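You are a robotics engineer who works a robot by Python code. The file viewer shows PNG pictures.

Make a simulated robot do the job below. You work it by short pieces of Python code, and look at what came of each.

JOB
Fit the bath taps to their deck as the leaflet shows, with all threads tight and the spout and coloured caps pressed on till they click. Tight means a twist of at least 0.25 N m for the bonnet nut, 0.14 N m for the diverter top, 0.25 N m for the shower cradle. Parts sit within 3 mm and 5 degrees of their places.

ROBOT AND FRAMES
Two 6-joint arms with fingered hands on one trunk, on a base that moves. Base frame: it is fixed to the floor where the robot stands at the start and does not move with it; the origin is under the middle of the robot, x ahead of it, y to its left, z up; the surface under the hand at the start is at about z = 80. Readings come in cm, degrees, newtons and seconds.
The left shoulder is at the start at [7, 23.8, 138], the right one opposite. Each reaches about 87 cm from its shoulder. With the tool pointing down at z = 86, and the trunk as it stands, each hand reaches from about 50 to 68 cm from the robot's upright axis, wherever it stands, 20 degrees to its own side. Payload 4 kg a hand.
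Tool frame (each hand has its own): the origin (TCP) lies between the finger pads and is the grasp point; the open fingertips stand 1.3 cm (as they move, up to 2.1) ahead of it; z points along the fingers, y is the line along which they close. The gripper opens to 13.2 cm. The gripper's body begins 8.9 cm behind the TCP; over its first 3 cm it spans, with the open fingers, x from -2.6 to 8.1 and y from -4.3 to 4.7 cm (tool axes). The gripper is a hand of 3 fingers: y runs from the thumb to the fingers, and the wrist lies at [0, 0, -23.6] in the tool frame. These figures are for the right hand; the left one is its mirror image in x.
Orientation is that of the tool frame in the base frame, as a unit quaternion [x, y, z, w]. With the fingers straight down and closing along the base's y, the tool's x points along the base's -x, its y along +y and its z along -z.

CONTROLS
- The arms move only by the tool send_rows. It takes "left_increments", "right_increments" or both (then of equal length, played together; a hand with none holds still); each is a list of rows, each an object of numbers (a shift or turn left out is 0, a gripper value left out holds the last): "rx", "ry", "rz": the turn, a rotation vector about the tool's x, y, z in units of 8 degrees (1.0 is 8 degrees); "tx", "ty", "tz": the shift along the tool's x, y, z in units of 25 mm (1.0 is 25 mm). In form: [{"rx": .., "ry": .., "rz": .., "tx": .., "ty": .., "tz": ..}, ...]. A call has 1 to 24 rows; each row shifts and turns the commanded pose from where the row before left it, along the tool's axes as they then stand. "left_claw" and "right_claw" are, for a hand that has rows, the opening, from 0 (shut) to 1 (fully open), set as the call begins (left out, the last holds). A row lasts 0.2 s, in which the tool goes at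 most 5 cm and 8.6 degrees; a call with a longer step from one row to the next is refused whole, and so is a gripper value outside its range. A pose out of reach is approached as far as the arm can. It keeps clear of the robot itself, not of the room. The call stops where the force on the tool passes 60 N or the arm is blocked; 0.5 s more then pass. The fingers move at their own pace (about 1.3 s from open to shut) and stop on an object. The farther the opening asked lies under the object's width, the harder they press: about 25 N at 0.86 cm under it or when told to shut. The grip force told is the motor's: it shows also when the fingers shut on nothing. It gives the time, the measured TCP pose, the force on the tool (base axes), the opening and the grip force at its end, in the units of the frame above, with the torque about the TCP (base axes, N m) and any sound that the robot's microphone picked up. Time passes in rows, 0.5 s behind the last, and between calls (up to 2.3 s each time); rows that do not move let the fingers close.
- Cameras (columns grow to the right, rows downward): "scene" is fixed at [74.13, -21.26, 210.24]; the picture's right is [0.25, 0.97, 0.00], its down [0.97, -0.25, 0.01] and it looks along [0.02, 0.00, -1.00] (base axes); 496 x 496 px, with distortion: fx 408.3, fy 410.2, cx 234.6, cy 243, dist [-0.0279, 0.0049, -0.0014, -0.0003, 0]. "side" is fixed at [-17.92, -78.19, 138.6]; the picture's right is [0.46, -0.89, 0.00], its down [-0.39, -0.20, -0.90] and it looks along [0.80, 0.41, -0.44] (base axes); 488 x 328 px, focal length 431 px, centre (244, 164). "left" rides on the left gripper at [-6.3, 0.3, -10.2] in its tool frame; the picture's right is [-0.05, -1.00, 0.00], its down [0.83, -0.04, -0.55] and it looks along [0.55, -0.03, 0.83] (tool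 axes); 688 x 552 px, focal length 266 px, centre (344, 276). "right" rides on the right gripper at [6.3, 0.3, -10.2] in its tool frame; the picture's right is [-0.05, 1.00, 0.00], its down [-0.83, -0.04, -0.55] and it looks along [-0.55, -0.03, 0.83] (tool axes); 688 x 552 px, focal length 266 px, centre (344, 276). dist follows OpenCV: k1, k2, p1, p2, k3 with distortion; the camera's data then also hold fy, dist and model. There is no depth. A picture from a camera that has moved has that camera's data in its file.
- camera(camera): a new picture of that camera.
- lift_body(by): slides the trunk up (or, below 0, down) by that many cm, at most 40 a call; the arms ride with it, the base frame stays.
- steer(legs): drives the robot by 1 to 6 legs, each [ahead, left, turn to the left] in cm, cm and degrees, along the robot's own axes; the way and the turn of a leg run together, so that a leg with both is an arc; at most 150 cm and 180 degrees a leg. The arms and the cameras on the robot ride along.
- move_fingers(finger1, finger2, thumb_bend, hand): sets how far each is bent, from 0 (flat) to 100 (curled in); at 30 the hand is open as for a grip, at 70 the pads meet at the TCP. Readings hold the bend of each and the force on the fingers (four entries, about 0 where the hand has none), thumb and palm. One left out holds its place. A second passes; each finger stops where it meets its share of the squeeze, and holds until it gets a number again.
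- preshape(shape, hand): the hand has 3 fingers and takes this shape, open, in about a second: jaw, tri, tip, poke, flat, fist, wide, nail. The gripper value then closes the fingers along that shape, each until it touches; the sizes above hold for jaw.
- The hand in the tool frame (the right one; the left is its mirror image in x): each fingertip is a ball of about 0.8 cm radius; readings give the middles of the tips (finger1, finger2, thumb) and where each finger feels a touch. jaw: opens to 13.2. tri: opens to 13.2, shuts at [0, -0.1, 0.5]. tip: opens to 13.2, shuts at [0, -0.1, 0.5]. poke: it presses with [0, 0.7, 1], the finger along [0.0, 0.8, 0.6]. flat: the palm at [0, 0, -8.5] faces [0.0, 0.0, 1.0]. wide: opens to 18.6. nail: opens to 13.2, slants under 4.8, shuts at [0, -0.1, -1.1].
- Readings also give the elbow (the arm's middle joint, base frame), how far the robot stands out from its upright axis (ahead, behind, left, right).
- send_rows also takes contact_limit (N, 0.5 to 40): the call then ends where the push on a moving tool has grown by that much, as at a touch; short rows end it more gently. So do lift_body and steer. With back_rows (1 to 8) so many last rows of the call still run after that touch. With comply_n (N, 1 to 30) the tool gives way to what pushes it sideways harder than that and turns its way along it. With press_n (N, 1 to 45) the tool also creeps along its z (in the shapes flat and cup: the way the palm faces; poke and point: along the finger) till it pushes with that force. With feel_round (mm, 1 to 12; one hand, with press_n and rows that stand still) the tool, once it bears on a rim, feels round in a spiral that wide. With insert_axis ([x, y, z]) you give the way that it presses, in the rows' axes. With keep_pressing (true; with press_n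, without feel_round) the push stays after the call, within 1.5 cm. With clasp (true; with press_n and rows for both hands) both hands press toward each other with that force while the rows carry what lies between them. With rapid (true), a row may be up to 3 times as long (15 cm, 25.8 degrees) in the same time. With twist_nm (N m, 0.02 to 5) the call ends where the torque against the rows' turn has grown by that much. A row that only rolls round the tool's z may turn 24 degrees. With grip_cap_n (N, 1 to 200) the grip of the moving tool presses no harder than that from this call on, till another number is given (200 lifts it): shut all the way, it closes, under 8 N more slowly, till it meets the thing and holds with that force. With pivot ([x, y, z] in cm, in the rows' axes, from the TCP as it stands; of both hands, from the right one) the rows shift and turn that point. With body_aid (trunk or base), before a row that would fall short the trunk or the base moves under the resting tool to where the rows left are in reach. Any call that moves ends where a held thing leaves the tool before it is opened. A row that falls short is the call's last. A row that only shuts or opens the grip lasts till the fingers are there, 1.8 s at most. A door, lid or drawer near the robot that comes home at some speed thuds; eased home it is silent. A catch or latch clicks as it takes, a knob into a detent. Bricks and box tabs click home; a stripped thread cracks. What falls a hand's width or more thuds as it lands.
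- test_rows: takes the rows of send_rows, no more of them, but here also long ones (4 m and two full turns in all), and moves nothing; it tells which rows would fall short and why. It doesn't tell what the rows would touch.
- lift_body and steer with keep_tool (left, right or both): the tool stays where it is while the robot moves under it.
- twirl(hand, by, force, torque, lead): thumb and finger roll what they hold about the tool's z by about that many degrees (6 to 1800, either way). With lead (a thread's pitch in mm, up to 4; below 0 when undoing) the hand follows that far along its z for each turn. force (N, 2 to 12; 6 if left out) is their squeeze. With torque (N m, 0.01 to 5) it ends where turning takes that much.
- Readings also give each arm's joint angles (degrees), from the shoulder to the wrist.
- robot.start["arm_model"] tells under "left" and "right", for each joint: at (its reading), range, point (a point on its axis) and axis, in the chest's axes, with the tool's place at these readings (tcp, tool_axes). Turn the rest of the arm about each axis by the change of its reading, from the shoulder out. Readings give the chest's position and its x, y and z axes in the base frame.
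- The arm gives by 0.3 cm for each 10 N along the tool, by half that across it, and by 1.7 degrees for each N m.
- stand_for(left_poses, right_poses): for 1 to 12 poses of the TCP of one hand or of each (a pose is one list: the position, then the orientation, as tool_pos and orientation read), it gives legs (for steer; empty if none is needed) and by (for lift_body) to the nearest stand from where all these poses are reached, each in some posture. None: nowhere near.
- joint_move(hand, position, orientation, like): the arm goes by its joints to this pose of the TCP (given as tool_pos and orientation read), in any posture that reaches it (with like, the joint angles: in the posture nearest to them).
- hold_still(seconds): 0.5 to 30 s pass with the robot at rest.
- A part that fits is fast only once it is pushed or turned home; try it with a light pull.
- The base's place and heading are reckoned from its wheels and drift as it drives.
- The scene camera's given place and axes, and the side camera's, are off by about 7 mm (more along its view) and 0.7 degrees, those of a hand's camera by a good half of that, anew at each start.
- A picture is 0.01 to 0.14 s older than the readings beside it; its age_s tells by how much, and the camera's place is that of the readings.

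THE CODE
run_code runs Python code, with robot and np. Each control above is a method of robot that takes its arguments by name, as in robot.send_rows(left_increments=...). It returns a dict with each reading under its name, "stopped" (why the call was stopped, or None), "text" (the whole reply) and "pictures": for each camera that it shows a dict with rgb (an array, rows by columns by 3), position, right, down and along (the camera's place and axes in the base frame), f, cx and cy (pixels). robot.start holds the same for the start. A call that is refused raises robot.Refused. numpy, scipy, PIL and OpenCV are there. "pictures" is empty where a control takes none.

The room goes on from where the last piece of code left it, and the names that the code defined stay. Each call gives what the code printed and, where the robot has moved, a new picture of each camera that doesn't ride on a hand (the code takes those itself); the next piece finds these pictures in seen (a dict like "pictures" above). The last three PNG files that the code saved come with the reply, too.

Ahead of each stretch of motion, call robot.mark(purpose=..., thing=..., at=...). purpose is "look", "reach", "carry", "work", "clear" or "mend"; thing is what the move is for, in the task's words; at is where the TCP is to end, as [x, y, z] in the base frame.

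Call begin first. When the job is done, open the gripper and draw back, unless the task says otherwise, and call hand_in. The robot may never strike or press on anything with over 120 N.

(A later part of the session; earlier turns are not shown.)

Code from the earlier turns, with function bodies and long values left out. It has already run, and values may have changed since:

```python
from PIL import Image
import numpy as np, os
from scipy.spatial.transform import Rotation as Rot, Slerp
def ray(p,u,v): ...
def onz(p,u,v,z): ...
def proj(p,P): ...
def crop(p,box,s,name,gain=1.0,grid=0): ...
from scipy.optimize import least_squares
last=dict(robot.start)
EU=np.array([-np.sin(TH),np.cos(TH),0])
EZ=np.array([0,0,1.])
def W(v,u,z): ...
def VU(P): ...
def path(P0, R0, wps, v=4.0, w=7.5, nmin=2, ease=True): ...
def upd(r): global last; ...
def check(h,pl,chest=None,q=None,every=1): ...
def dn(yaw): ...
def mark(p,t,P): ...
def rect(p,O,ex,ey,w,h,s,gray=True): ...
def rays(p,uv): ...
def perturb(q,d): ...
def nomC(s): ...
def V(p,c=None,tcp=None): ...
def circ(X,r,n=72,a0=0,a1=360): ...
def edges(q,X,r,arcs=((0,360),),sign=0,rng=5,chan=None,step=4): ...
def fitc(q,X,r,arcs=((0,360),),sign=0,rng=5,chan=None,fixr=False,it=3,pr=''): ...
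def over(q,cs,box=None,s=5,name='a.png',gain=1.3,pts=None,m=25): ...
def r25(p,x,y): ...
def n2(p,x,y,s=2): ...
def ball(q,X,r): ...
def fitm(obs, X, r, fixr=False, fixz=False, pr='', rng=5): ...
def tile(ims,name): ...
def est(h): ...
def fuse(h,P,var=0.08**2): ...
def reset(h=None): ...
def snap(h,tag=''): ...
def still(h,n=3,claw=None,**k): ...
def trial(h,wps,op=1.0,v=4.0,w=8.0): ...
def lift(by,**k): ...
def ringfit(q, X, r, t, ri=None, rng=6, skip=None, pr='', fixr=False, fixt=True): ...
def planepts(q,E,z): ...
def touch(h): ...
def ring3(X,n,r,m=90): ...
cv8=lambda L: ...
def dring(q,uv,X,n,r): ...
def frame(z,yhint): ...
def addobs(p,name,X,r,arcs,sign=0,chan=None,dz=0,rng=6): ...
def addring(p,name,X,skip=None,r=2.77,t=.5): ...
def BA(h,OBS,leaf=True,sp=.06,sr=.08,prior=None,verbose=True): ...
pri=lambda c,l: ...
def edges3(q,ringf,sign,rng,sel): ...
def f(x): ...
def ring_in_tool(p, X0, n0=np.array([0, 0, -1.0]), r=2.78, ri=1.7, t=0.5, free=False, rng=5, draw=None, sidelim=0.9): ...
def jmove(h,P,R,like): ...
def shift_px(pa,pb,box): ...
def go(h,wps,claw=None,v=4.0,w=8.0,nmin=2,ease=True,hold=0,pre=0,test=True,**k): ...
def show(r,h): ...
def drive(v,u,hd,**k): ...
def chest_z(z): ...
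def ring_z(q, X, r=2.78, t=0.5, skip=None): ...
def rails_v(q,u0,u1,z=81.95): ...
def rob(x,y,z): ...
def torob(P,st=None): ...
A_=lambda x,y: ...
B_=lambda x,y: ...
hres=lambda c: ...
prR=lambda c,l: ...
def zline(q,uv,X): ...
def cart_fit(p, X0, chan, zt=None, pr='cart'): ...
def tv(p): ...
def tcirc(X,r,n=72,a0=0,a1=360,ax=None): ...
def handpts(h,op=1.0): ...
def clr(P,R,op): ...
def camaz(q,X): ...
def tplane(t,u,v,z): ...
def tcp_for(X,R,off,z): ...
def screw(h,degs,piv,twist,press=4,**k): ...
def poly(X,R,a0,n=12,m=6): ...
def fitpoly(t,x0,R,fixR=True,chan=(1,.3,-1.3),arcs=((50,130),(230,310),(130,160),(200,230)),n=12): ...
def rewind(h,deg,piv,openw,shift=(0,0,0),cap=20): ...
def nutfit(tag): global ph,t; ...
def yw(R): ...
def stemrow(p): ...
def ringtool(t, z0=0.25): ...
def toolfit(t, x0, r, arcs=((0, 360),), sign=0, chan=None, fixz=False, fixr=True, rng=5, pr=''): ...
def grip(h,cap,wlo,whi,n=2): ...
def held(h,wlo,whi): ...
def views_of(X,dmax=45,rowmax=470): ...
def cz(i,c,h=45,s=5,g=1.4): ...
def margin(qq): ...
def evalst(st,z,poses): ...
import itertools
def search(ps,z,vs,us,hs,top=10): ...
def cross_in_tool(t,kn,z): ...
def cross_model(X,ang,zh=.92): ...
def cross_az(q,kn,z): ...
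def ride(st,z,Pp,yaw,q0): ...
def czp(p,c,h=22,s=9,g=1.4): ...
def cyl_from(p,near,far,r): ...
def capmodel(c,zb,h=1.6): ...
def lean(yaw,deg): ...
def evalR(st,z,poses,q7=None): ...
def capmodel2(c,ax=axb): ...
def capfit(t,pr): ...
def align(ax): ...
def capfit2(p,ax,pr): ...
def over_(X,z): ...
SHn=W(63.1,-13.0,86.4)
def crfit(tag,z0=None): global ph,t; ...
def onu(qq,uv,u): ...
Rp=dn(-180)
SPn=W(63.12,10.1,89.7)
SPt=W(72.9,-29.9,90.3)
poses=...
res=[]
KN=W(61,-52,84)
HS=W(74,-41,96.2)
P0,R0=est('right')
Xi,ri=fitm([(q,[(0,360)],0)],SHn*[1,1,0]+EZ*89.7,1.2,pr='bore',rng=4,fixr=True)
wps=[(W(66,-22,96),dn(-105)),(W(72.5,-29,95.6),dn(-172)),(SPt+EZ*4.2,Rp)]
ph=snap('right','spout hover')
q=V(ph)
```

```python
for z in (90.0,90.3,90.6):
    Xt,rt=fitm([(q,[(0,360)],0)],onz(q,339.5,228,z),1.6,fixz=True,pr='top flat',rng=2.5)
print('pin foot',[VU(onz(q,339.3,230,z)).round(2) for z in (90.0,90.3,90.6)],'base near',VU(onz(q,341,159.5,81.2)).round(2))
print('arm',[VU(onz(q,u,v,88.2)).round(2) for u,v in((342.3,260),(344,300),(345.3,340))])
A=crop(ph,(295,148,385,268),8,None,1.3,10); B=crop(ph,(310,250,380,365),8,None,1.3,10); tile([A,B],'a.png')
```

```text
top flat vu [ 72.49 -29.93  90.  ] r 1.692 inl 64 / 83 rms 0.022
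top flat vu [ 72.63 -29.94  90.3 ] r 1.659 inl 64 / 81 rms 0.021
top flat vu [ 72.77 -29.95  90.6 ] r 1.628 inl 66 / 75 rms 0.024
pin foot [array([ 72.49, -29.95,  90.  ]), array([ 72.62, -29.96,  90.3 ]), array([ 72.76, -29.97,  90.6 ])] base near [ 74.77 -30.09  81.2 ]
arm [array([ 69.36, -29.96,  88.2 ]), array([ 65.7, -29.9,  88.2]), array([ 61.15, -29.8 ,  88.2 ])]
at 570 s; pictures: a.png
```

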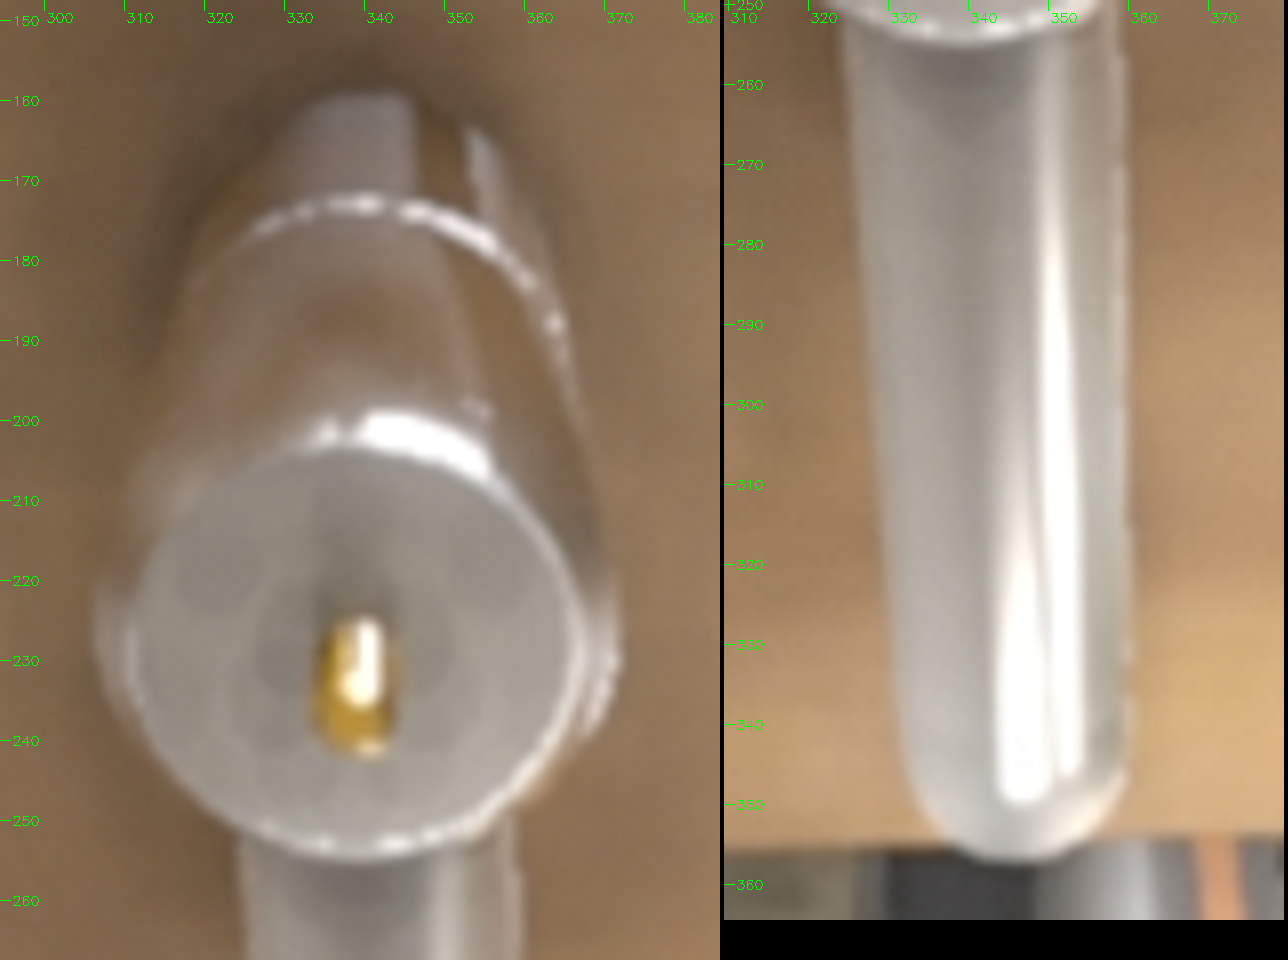

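```python
SPt=W(72.75,-29.95,90.5); spo=np.array([0,.15,0])
r=go('right',[(tcp_for(SPt,Rp,spo,92),Rp),(tcp_for(SPt,Rp,spo,88.6),Rp)],v=1.5,claw=5.6/13.2)
ph=snap('right','spout low'); q=V(ph); t=tv(ph); P,R=ph['tcp']
xs=toolfit(t,[0,.15,P[2]-90.5],1.64,sign=0,fixz=True,fixr=False,pr='top flat',rng=4)
over(t,[tcirc(xs[:3],xs[3],36),tcirc([xs[0],xs[1],P[2]-81.2],2.0,36),tcirc([xs[0],xs[1],xs[2]+.35],2.0,36)],s=3.5,box=(220,150,460,430))
```

```text
t=571.0 right vu=[ 73.   -29.7   88.54] yaw=-180.2 z=[-0.003  0.006 -1.   ] F=[0.1, 0.6, -0.5] M=[0.03, 0.0, 0.0] w=5.58 g=0.1 q=[-12.5, 52.8, 0.0, 81.0, 55.1, -72.1, 132.5]
    stops so far: 1
   rows 5 err [ 0.25  0.1  -0.06] [ 0.36  0.07 -0.19]
top flat tool [ 0.16  0.23 -1.88  1.59] n 74 med 0.014
at 571 s; pictures: scene, side, a.png
```

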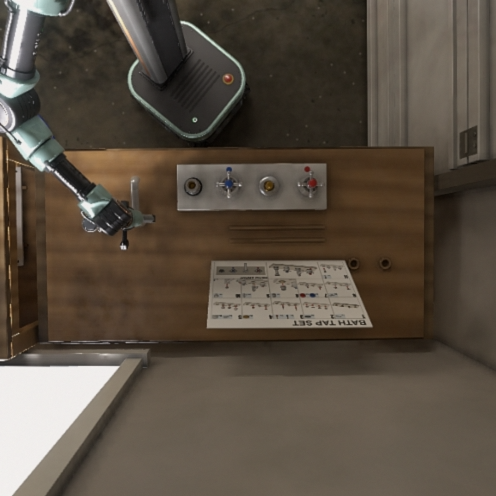

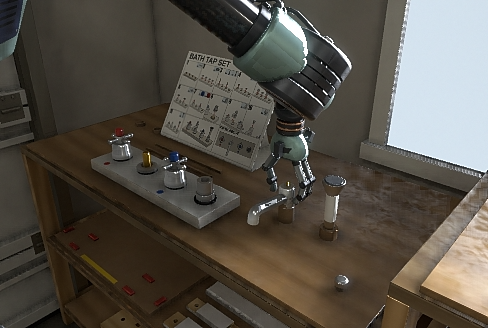

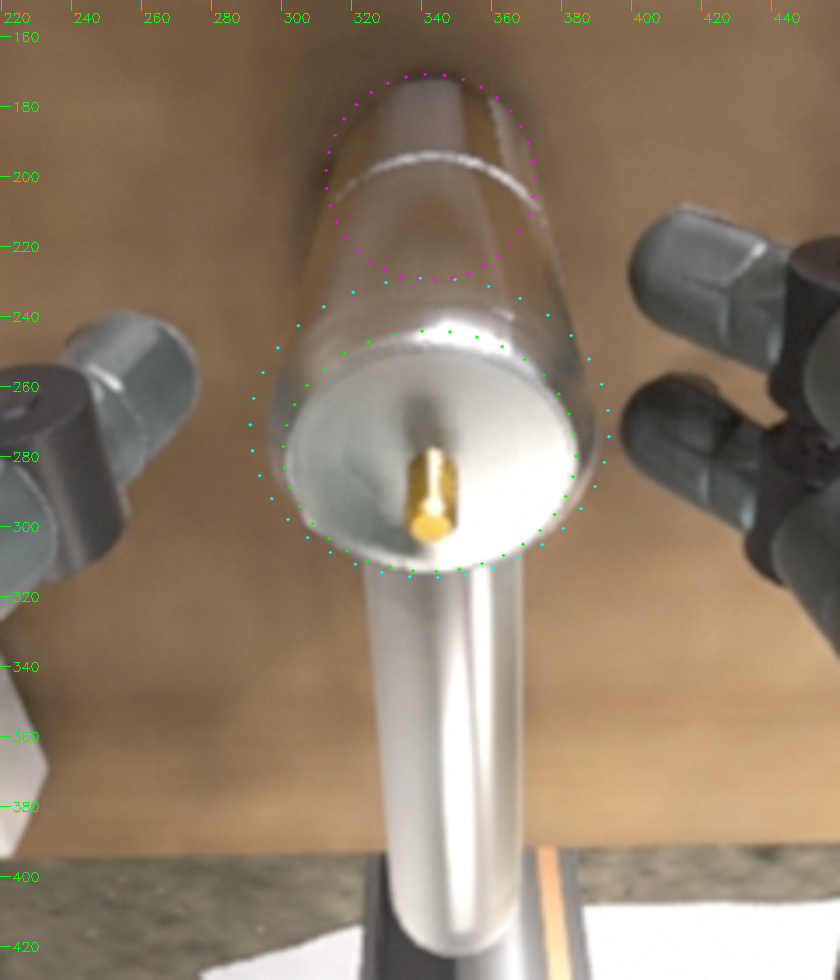

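```python
p_l=ph
r=grip('right',25,2.6,3.9,n=3)
p_g=snap('right','spout grip')
mark('carry','spout',SPn+EZ*3.6)
P0,R0=est('right')
r=go('right',[(P0+EZ*4+EU*.5,R0)],v=1.4,pre=1); held('right',2.6,3.9); touch('right'); print(r['right_finger forces'])
ph=snap('right','spout lift')
tile([crop(p_,(280,150,410,435),3.6,None,1.3,20) for p_ in (p_l,p_g,ph)],'a.png')
```

```text
t=572.7 right vu=[ 73.04 -29.75  88.68] yaw=-180.2 z=[-0.002  0.004 -1.   ] F=[-0.1, 0.0, -0.7] M=[0.01, -0.02, -0.07] w=3.06 g=25.1 q=[-12.5, 52.8, 0.0, 81.1, 55.0, -72.1, 132.6]
    stops so far: 1
   tips [[1.2, 2.36, 0.55], [-1.19, 2.52, 0.44], [0.0, -2.22, 0.32]] ff [11.4, 11.0, 0.1, 0.1, 21.2, 0.0]
    ['right_touch: [[0.87, 1.76, 0.58], [-0.89, 2.03, 0.55], [-0.05, -1.73, 0.28]]']
t=574.2 right vu=[ 73.02 -29.09  92.52] yaw=-180.1 z=[ 0.004  0.002 -1.   ] F=[0.0, -0.2, -3.2] M=[-0.02, -0.12, -0.02] w=3.01 g=25.0 q=[-16.2, 60.0, 0.0, 87.8, 60.6, -72.4, 138.0]
    stops so far: 1
   rows 5 err [ 0.15  0.13 -0.12] [-0.27 -0.31  0.11]
    ['right_touch: [[0.88, 1.74, 0.48], [-0.94, 2.02, 0.58], [-0.07, -1.68, 0.32]]']
[13.1, 11.2, 0.0, 0.1, 21.7, 0.1]
at 574 s; pictures: scene, side, a.png
```

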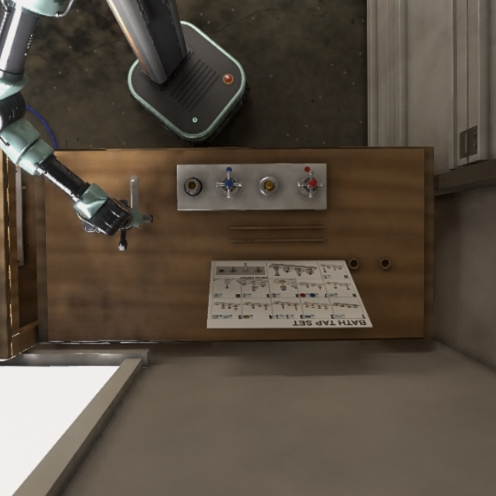

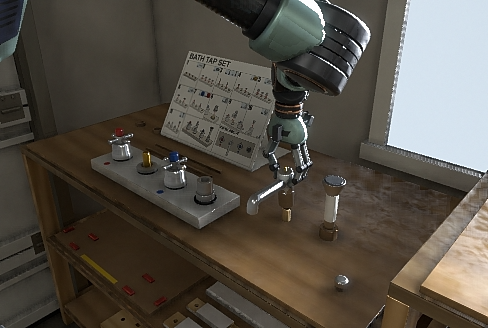

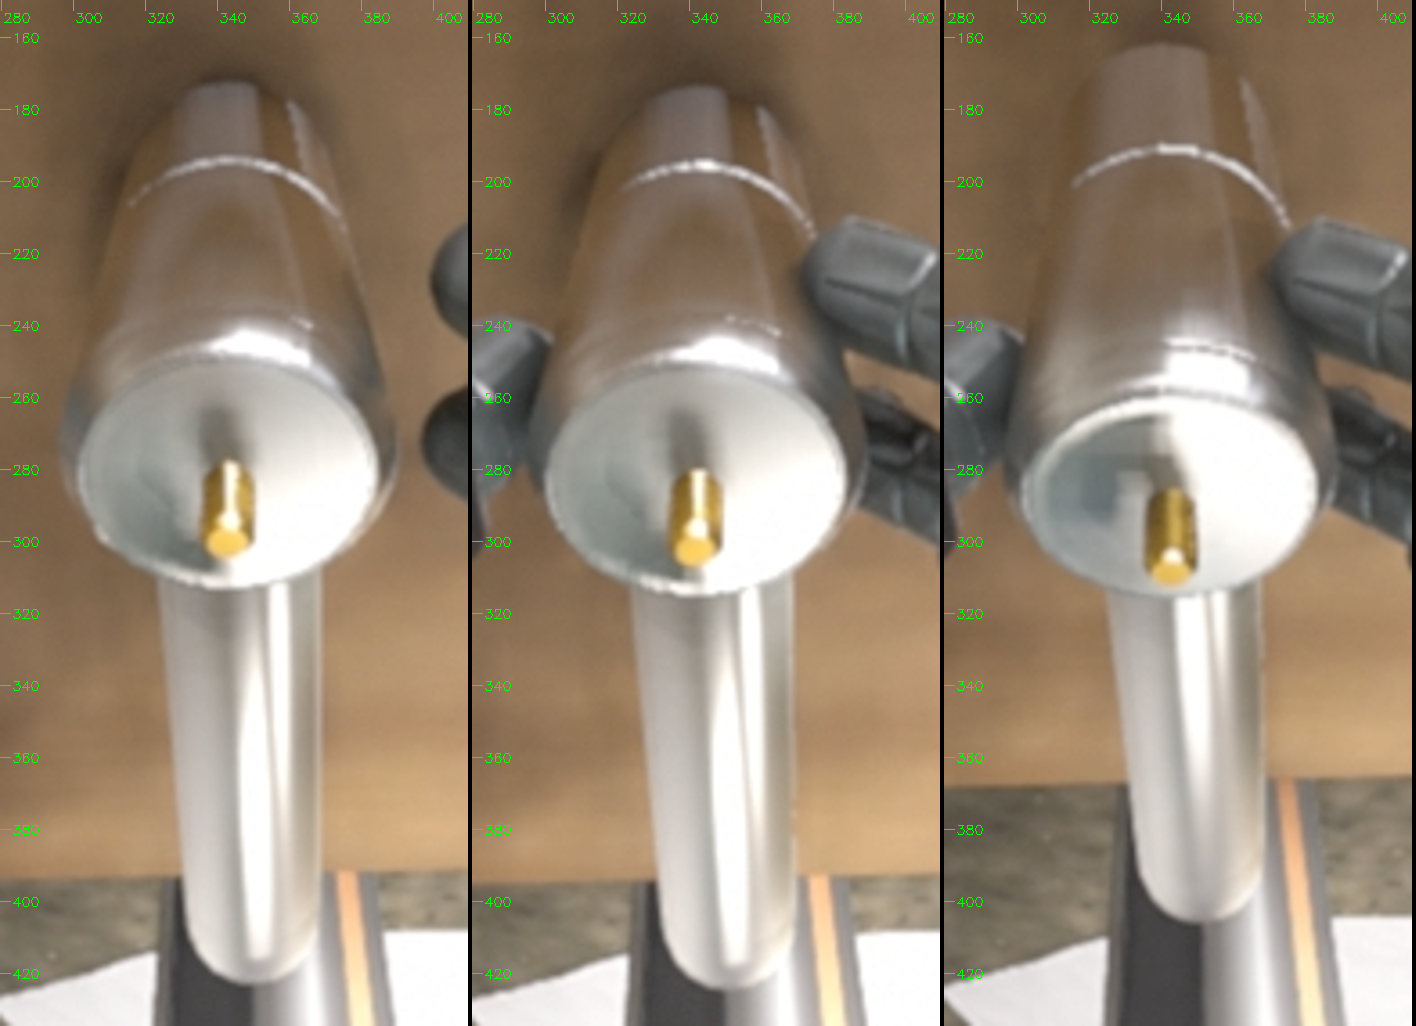

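```python
print(last['right_fingertips'])
r=upd(robot.hold_still(seconds=1.0)); show(r,'right'); touch('right'); print(r['right_finger forces'],r['right_fingertips'])
p2=snap('right','spout lift 2')
tile([crop(p_,(280,140,410,435),3.4,None,1.3,20) for p_ in (ph,p2)],'a.png')
ps=robot.camera(camera='side')['pictures']['side']; crop(ps,(235,150,325,235),10,'b.png',1.3,10)
```

```text
[[1.2, 2.36, 0.55], [-1.19, 2.52, 0.44], [-0.02, -2.15, 0.3]]
t=575.2 right vu=[ 73.01 -29.14  92.51] yaw=-180.1 z=[ 0.003  0.004 -1.   ] F=[0.7, -0.9, -3.6] M=[-0.06, -0.13, 0.01] w=3.01 g=24.7 q=[-16.2, 60.0, 0.0, 87.8, 60.7, -72.3, 138.0]
    stops so far: 1
    ['right_touch: [[0.94, 1.81, 0.5], [-0.97, 1.99, 0.52], [-0.11, -1.65, 0.36]]']
[13.2, 11.2, 0.1, 0.1, 21.6, 0.0] [[1.2, 2.36, 0.55], [-1.19, 2.52, 0.44], [-0.02, -2.15, 0.3]]
at 575 s; pictures: scene, side, a.png, b.png
```

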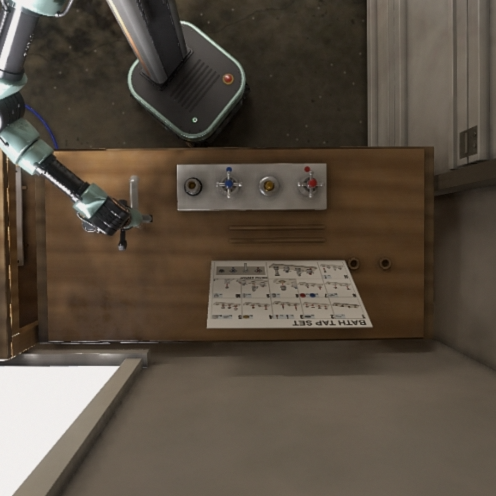

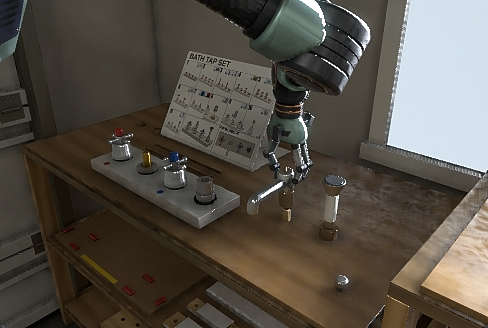

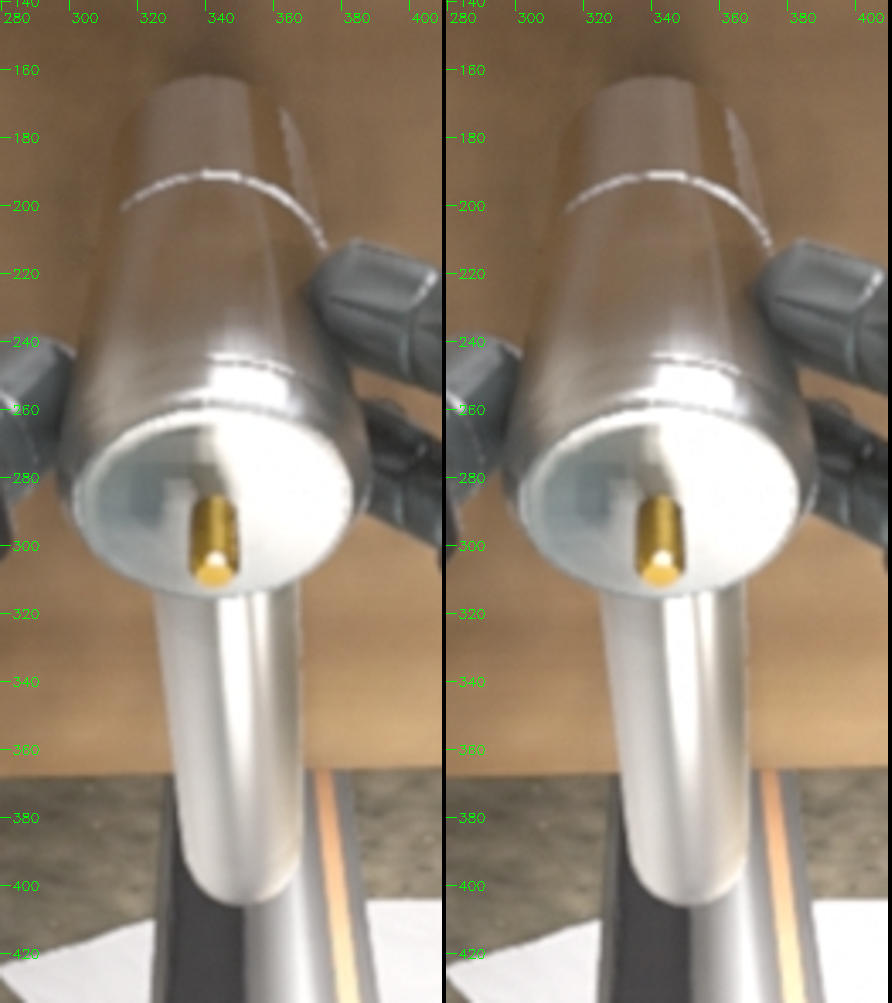

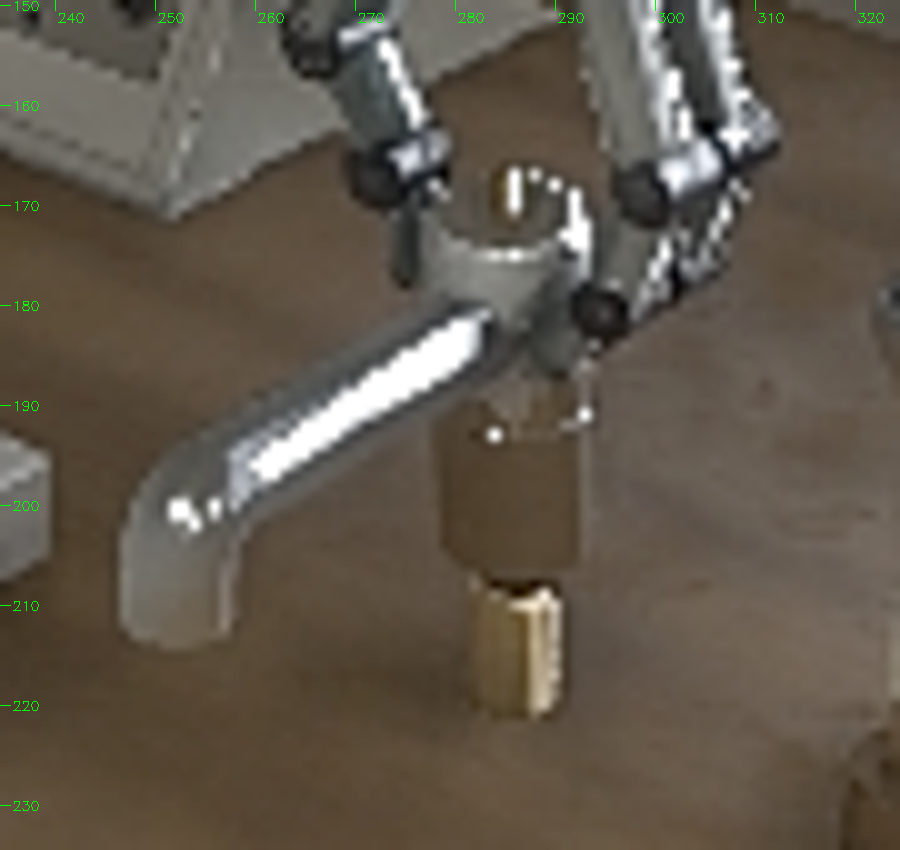

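```python
tg=tv(p_g); zb=p_g['tcp'][0][2]-81.2
def tx(t,uv,x):
    o,d=ray(t,*uv); return o+d*(x-o[0])/d[0]
Bn=tplane(tg,341.5,173.3,zb); x0=Bn[0]-1.9; print('base near',Bn.round(2),'x0',x0.round(2))
MP={'base':Bn,'seam':tx(tg,(342,195.2),x0+1.9),'pinfoot':tx(tg,(342,280),x0+.3),'pintop':tx(tg,(341.8,302.7),x0),'topnear':tx(tg,(341,251),x0+1.56),'topfar':tx(tg,(341,314.5),x0-1.6),'armend':tx(tg,(350,424.5),-12.3)}
for k,v_ in MP.items(): print(k,v_.round(2))
def spoutpose(t,rows,cols=None):
    ks=list(rows)
    def T(x): return Rot.from_rotvec([0,np.radians(x[0]),0]),np.array([x[1],0,x[2]])
    def f(x):
        Rr_,tt=T(x); return np.r_[[proj(t,np.array([Rr_.apply(MP[k])+tt]))[0][1]-rows[k] for k in ks],(x[1]+.45*np.radians(x[0]))*3,(x[2])*3]
    s=least_squares(f,[0,0,0]); Rr_,tt=T(s.x); mouth=Rr_.apply(np.array([x0,Bn[1],zb]))+tt; ax=Rr_.apply([0,0,1.])
    print('tilt',s.x.round(2),'res',s.fun.round(1),'mouth',mouth.round(2),'axis',ax.round(3)); return mouth,ax
mouth,ax=spoutpose(tv(p2),{'base':162,'seam':191,'pinfoot':285.3,'pintop':307.3,'topnear':260,'topfar':315.3,'armend':405.7})
```

```text
base near [2.01 0.25 7.44] x0 0.11
base [2.01 0.25 7.44]
seam [2.01 0.3  2.87]
pinfoot [ 0.41  0.23 -2.13]
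pintop [ 0.11  0.21 -3.08]
topnear [ 1.67  0.26 -2.23]
topfar [-1.49  0.09 -1.9 ]
armend [-12.3    0.14  -0.89]
tilt [ 5.86 -0.06  0.1 ] res [ 0.1  0.3 -0.4  1.5 -0.7 -0.8 -0.  -0.   0.3] mouth [0.81 0.25 7.49] axis [0.102 0.    0.995]
at 575 s; pictures: none, as the robot has not moved
```

```python
Rs=dn(-180)*align(ax); print(VU(Rs.apply(ax)))
def mo(v,u,z,R=None): return W(v,u,z)-(Rs if R is None else R).apply(mouth)
wps=[(mo(73.5,-25,89.5),Rs),(mo(72.5,-14,91.7),Rs),(mo(69.5,-1,91.9),Rs),(mo(63.6,5.6,91.6),Rs)]
check('right',path(*est('right'),wps,3.2),every=2)
r=go('right',wps,v=3.2); held('right',2.6,3.9); touch('right')
ph=snap('right','spout near spigot'); q=V(ph); t=tv(ph)
crop(ph,(220,110,420,435),3.6,'a.png',1.3,20); Image.fromarray(ph['rgb']).save('b.png')
```

```text
[ 0. -0. -1.]
0 [ 63.6 -45.9  93.8] [-12.  59.   0.  87.  61. -77. 137.] err 0.0 elb [ 37. -60. 126.] wr [ 64. -46. 117.]
2 [ 65.1 -41.4  97.5] [  1.  53.   0.  85.  57. -92. 136.] err 0.0 elb [ 39. -56. 124.] wr [ 67. -42. 121.]
4 [ 66.3 -35.5  98.9] [  11.   43.    0.   84.   46. -101.  137.] err 0.0 elb [ 41. -51. 121.] wr [ 69. -36. 122.]
6 [ 66.7 -29.3  99.3] [  19.   32.    0.   82.   36. -106.  136.] err 0.0 elb [ 41. -45. 119.] wr [ 69. -30. 123.]
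8 [ 67.  -23.2  99.4] [  26.   23.    0.   77.   26. -108.  136.] err 0.0 elb [ 42. -39. 118.] wr [ 69. -24. 123.]
10 [ 66.9 -17.   99.4] [  32.   14.    0.   71.   17. -107.  136.] err 0.0 elb [ 42. -33. 118.] wr [ 69. -18. 123.]
12 [ 63.9 -11.6  99.2] [  32.    7.    0.   72.   10. -108.  139.] err 0.0 elb [ 40. -29. 118.] wr [ 66. -12. 123.]
13 [ 63.  -10.4  99.1] [  32.    5.    0.   72.    9. -108.  140.] err 0.0 elb [ 39. -28. 118.] wr [ 65. -11. 123.]
t=579.0 right vu=[63.25  5.52 99.18] yaw=-179.9 z=[-0.103 -0.001 -0.995] F=[0.7, 0.9, -3.9] M=[0.0, -0.14, -0.01] w=3.03 g=25.3 q=[30.4, 4.8, 0.0, 75.1, 9.0, -109.2, 140.0]
    stops so far: 1
   rows 14 err [-0.32 -0.33  0.04] [-0.05  0.03  0.14]
    ['right_touch: [[0.86, 1.77, 0.55], [-0.94, 1.88, 0.47], [-0.11, -1.75, 0.36]]']
at 579 s; pictures: scene, side, a.png, b.png
```

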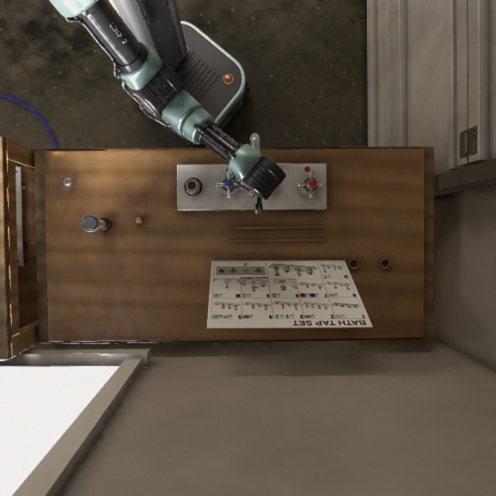

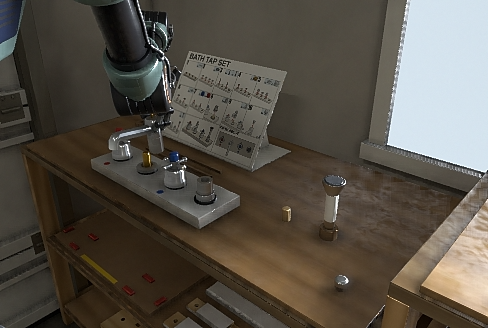

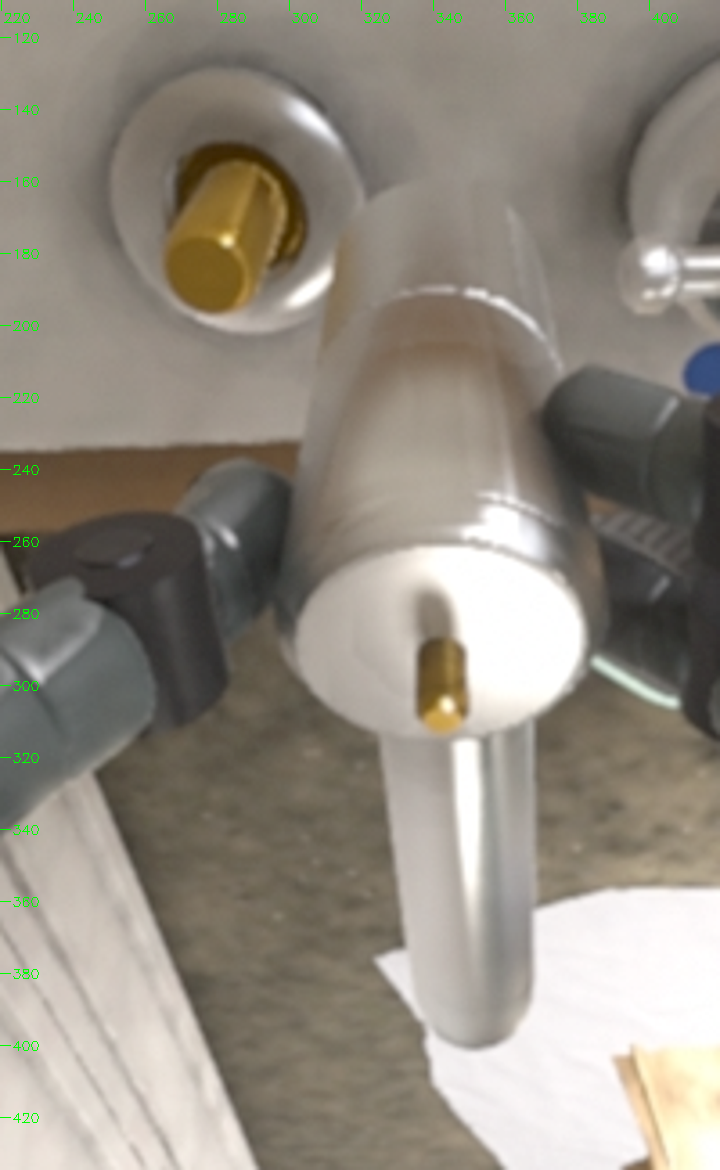

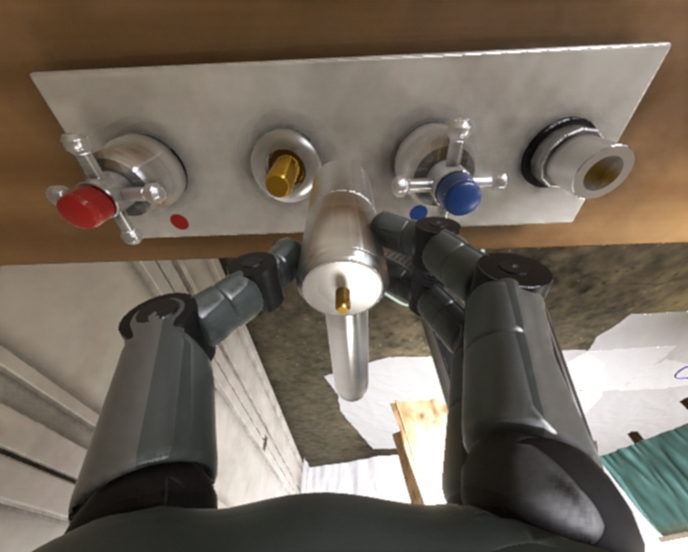

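```python
mouth,ax=spoutpose(t,{'seam':190,'pinfoot':287,'pintop':309,'topnear':261.2,'topfar':315.7,'armend':401})
A_=align(ax); tt=V(ph,tcp=(np.zeros(3),A_)); mA=A_.apply(mouth); print('mouth in spout axes',mA.round(2))
xs=toolfit(tt,mA-[0,0,4.57],1.9,arcs=((-45,60),),sign=0,fixz=True,pr='seam',rng=3)
xt=toolfit(tt,mA-[0,0,9.45],1.57,sign=0,fixz=True,fixr=False,pr='top',rng=3)
print('pin top',tplane(tt,343,309,mA[2]-10.52).round(2),'arm end',tx(tt,(351.3,390),-11.2).round(2))
S_=onz(q,277.3,185.3,89.7); print('spigot top',VU(S_))
Xs,rs=fitm([(q,[(0,360)],0)],S_,.8,pr='spigot flat',rng=2,fixz=True)
Xr,rr=fitm([(q,[(-100,130)],0)],S_*[1,1,0]+EZ*85.7,2.9,pr='ring',rng=3,fixz=True)
d=VU(onz(q,32,73,84.4)-onz(q,670,43,84.4)); print('deck edge',np.degrees(np.arctan2(d[1],d[0]))-90)
A=over(tt,[tcirc(mA,1.9,36),tcirc(xs[:3],1.9,36),tcirc(xt[:3],xt[3],36)],s=5,box=(285,145,400,325),name=None,gain=1.0)
B=over(q,[circ(Xs,rs,24),circ(Xr,rr,36),circ(Xs*[1,1,0]+EZ*85.6,1.0,24)],s=8,m=8,name=None); tile([A,B],'a.png')
```

```text
tilt [ 7.37 -0.05  0.1 ] res [ 0.1 -0.8  1.3  0.1 -1.1  0.3  0.   0.3] mouth [1.   0.25 7.47] axis [0.128 0.    0.992]
mouth in spout axes [0.04 0.25 7.53]
seam tool [-0.01  0.15  2.96  1.9 ] n 25 med 0.01
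top tool [ 0.04  0.19 -1.92  1.54] n 76 med 0.02
pin top [ 0.12  0.23 -2.99] arm end [-11.2    0.31  -0.52]
spigot top [63.183  9.974 89.7  ]
spigot flat vu [63.13 10.06 89.7 ] r 0.771 inl 90 / 90 rms 0.025
ring vu [63.06 10.   85.7 ] r 2.933 inl 48 / 54 rms 0.024
deck edge -0.37851651614759874
at 579 s; pictures: a.png
```

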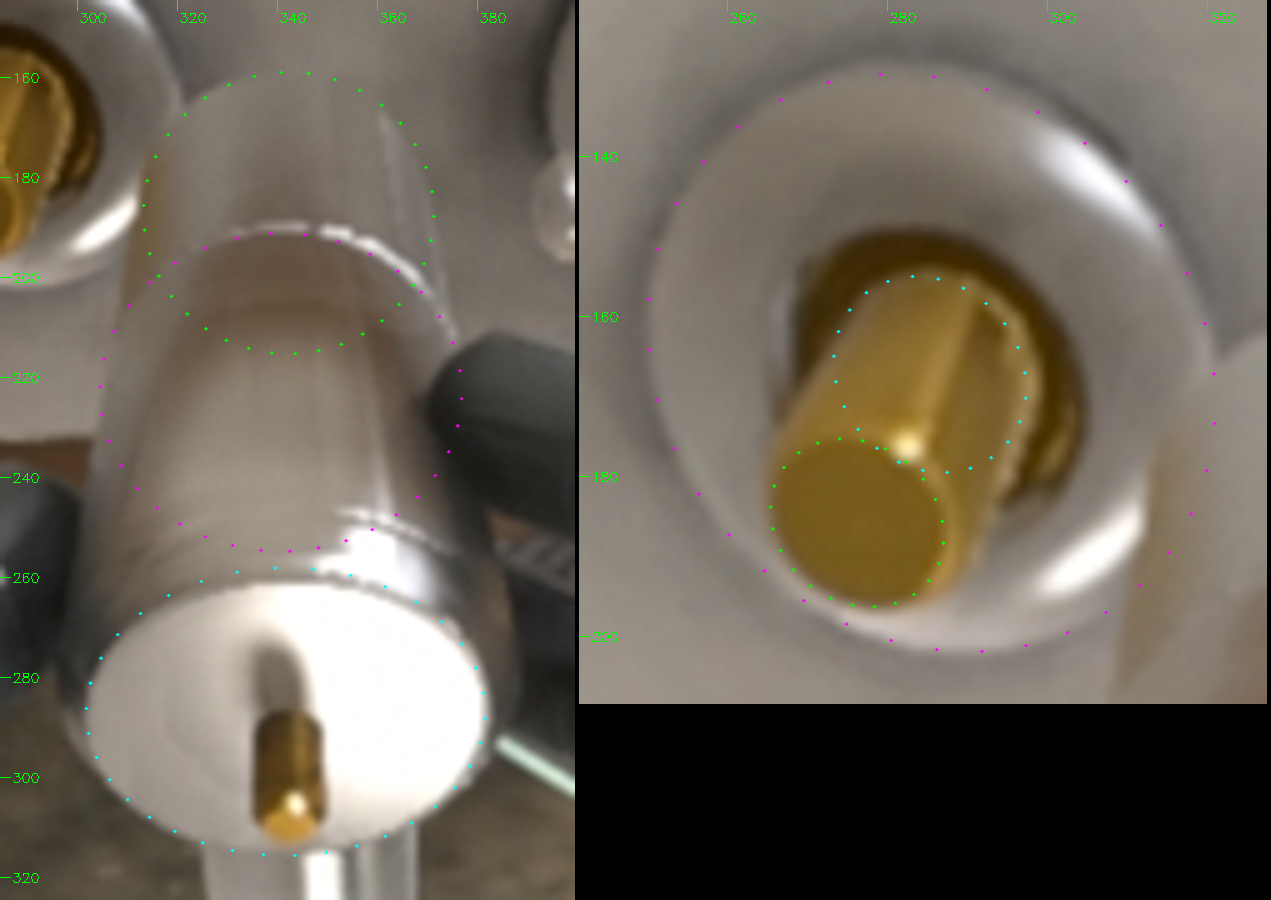

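```python
mouth=A_.inv().apply([0.03,.15,7.53]); Rs=dn(-181)*align(ax); SPn=W(63.13,10.03,89.7); Xr0=Xr.copy()
Xd0,rd=fitm([(q,[(0,360)],-1,[1,0,-1])],onz(q,179.5,221,84.4),.85,fixz=True,pr='red dot',rng=4)
wps=[(mo(63.2,9.3,91.3),Rs),(mo(63.13,10.03,90.9),Rs),(mo(63.13,10.03,90.3),Rs)]
r=go('right',wps,v=1.3); held('right',2.6,3.9)
ph=snap('right','spout above spigot'); q=V(ph); t=tv(ph); P,R=ph['tcp']; print('mouth',VU(P+R.apply(mouth)),'axis',VU(R.apply(ax)))
Xd,rd=fitm([(q,[(0,360)],-1,[1,0,-1])],Xd0,.85,fixz=True,pr='red dot',rng=4)
over(q,[circ(Xr0,2.93,48),circ(P+R.apply(mouth),1.9,36),circ(Xd,rd,20)],s=3.6,box=(200,110,420,435),gain=1.1)
```

```text
red dot vu [58.   21.97 84.4 ] r 0.817 inl 90 / 90 rms 0.005
t=580.6 right vu=[63.03 10.31 97.89] yaw=-180.8 z=[-0.128 -0.002 -0.992] F=[0.3, 0.1, -3.6] M=[-0.01, -0.11, 0.0] w=3.01 g=25.5 q=[38.0, 0.8, 0.0, 60.5, 6.3, -103.1, 141.4]
    stops so far: 1
   rows 6 err [-0.07  0.13  0.06] [-0.18  0.06  0.21]
mouth [63.074 10.063 90.291] axis [-0.    -0.003 -1.   ]
red dot vu [58.13 22.02 84.4 ] r 0.822 inl 90 / 90 rms 0.007
at 581 s; pictures: scene, side, a.png
```

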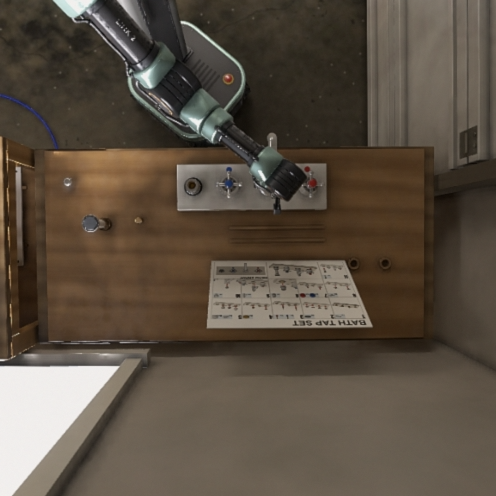

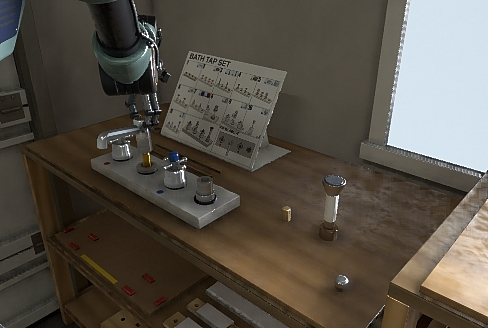

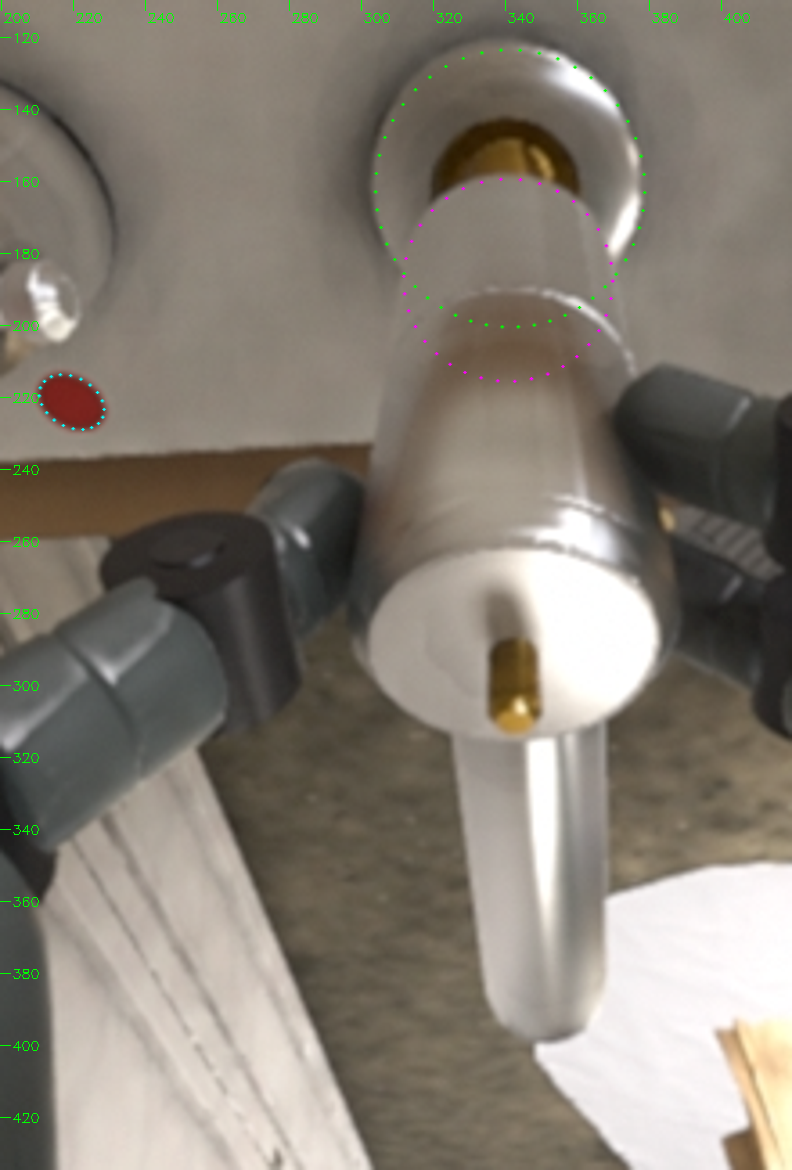

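```python
mouth,ax=spoutpose(t,{'base':158,'seam':189.6,'pinfoot':287,'pintop':309.5,'topnear':261.6,'topfar':315.7,'armend':399.2}); mouth[1]=.13
Rs=dn(-181)*align(ax)
r=go('right',[(mo(63.25,10.08,89.95),Rs),(mo(63.25,10.08,85.4),Rs)],v=.25,contact_limit=5,ease=False)
ph=snap('right','spout down'); q=V(ph); t=tv(ph); P,R=ph['tcp']; print('mouth',VU(P+R.apply(mouth))); touch('right')
over(q,[circ(P+R.apply(mouth),1.9,36)],s=3.6,box=(200,110,420,435),gain=1.1)
```

```text
tilt [ 7.88 -0.06  0.12] res [-0.1  0.1 -0.6  1.1  0.3 -1.3  0.4  0.   0.4] mouth [1.07 0.25 7.47] axis [0.137 0.    0.991]
t=585.3 right vu=[63.47 10.34 93.57] yaw=-180.8 z=[-0.137 -0.    -0.991] F=[0.2, -2.2, -3.3] M=[-0.01, -0.03, -0.05] w=3.08 g=24.5 q=[39.3, 1.3, 0.0, 50.3, 7.0, -94.7, 140.1]
    heard: snap | stops so far: 1 | stopped in row 20 (right hand): the force on the tool changed by as much as was asked; the commanded pose now lies on the row's line, as far along as the tool got
   rows 20 err [0.25 0.12 0.62] [-0.14  0.    0.21]
mouth [63.441 10.143 85.982]
    ['right_touch: [[0.95, 1.78, 0.52], [-0.96, 1.88, 0.48], [-0.11, -1.73, 0.42]]']
at 585 s; pictures: scene, side, a.png
```

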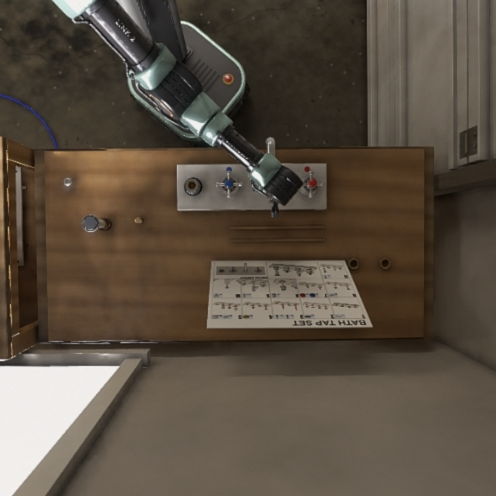

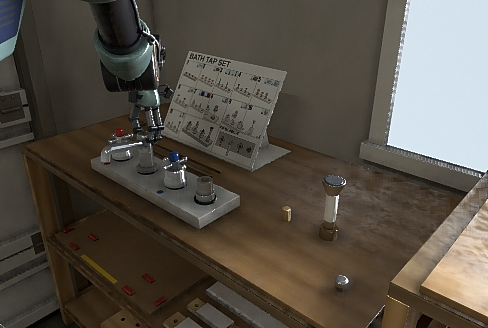

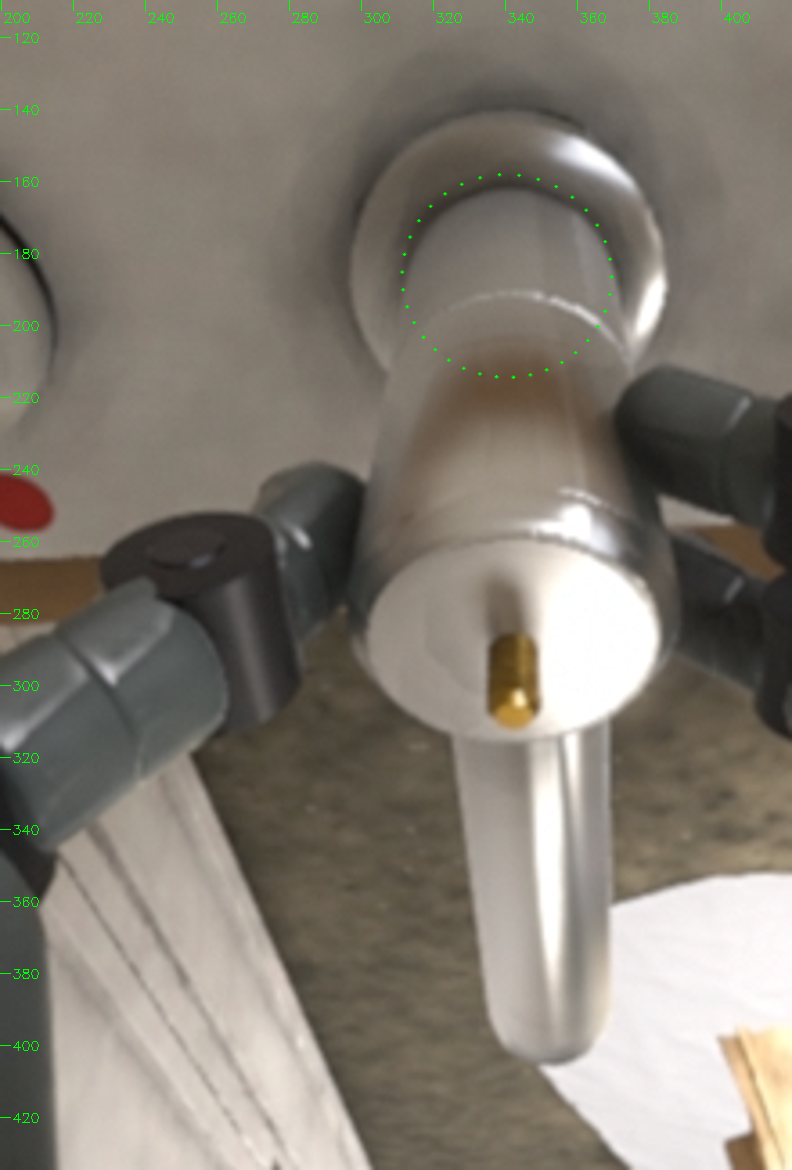

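```python
p=snap('right','spout seated held'); s1=snap('scene','spout seated'); s2=snap('side','spout seated')
Image.fromarray(p['rgb']).save('a.png')
crop(s1,(180,100,400,300),4,'b.png',1.2,20); crop(s2,(100,40,400,260),3,'c.png',1.2,20)
show(last,'right')
```

```text
t=585.3 right vu=[63.47 10.34 93.57] yaw=-180.8 z=[-0.137 -0.    -0.991] F=[0.2, -2.2, -3.3] M=[-0.01, -0.03, -0.05] w=3.08 g=24.5 q=[39.3, 1.3, 0.0, 50.3, 7.0, -94.7, 140.1]
    heard: snap | stops so far: 1 | stopped in row 20 (right hand): the force on the tool changed by as much as was asked; the commanded pose now lies on the row's line, as far along as the tool got
at 585 s; pictures: a.png, b.png, c.png
```

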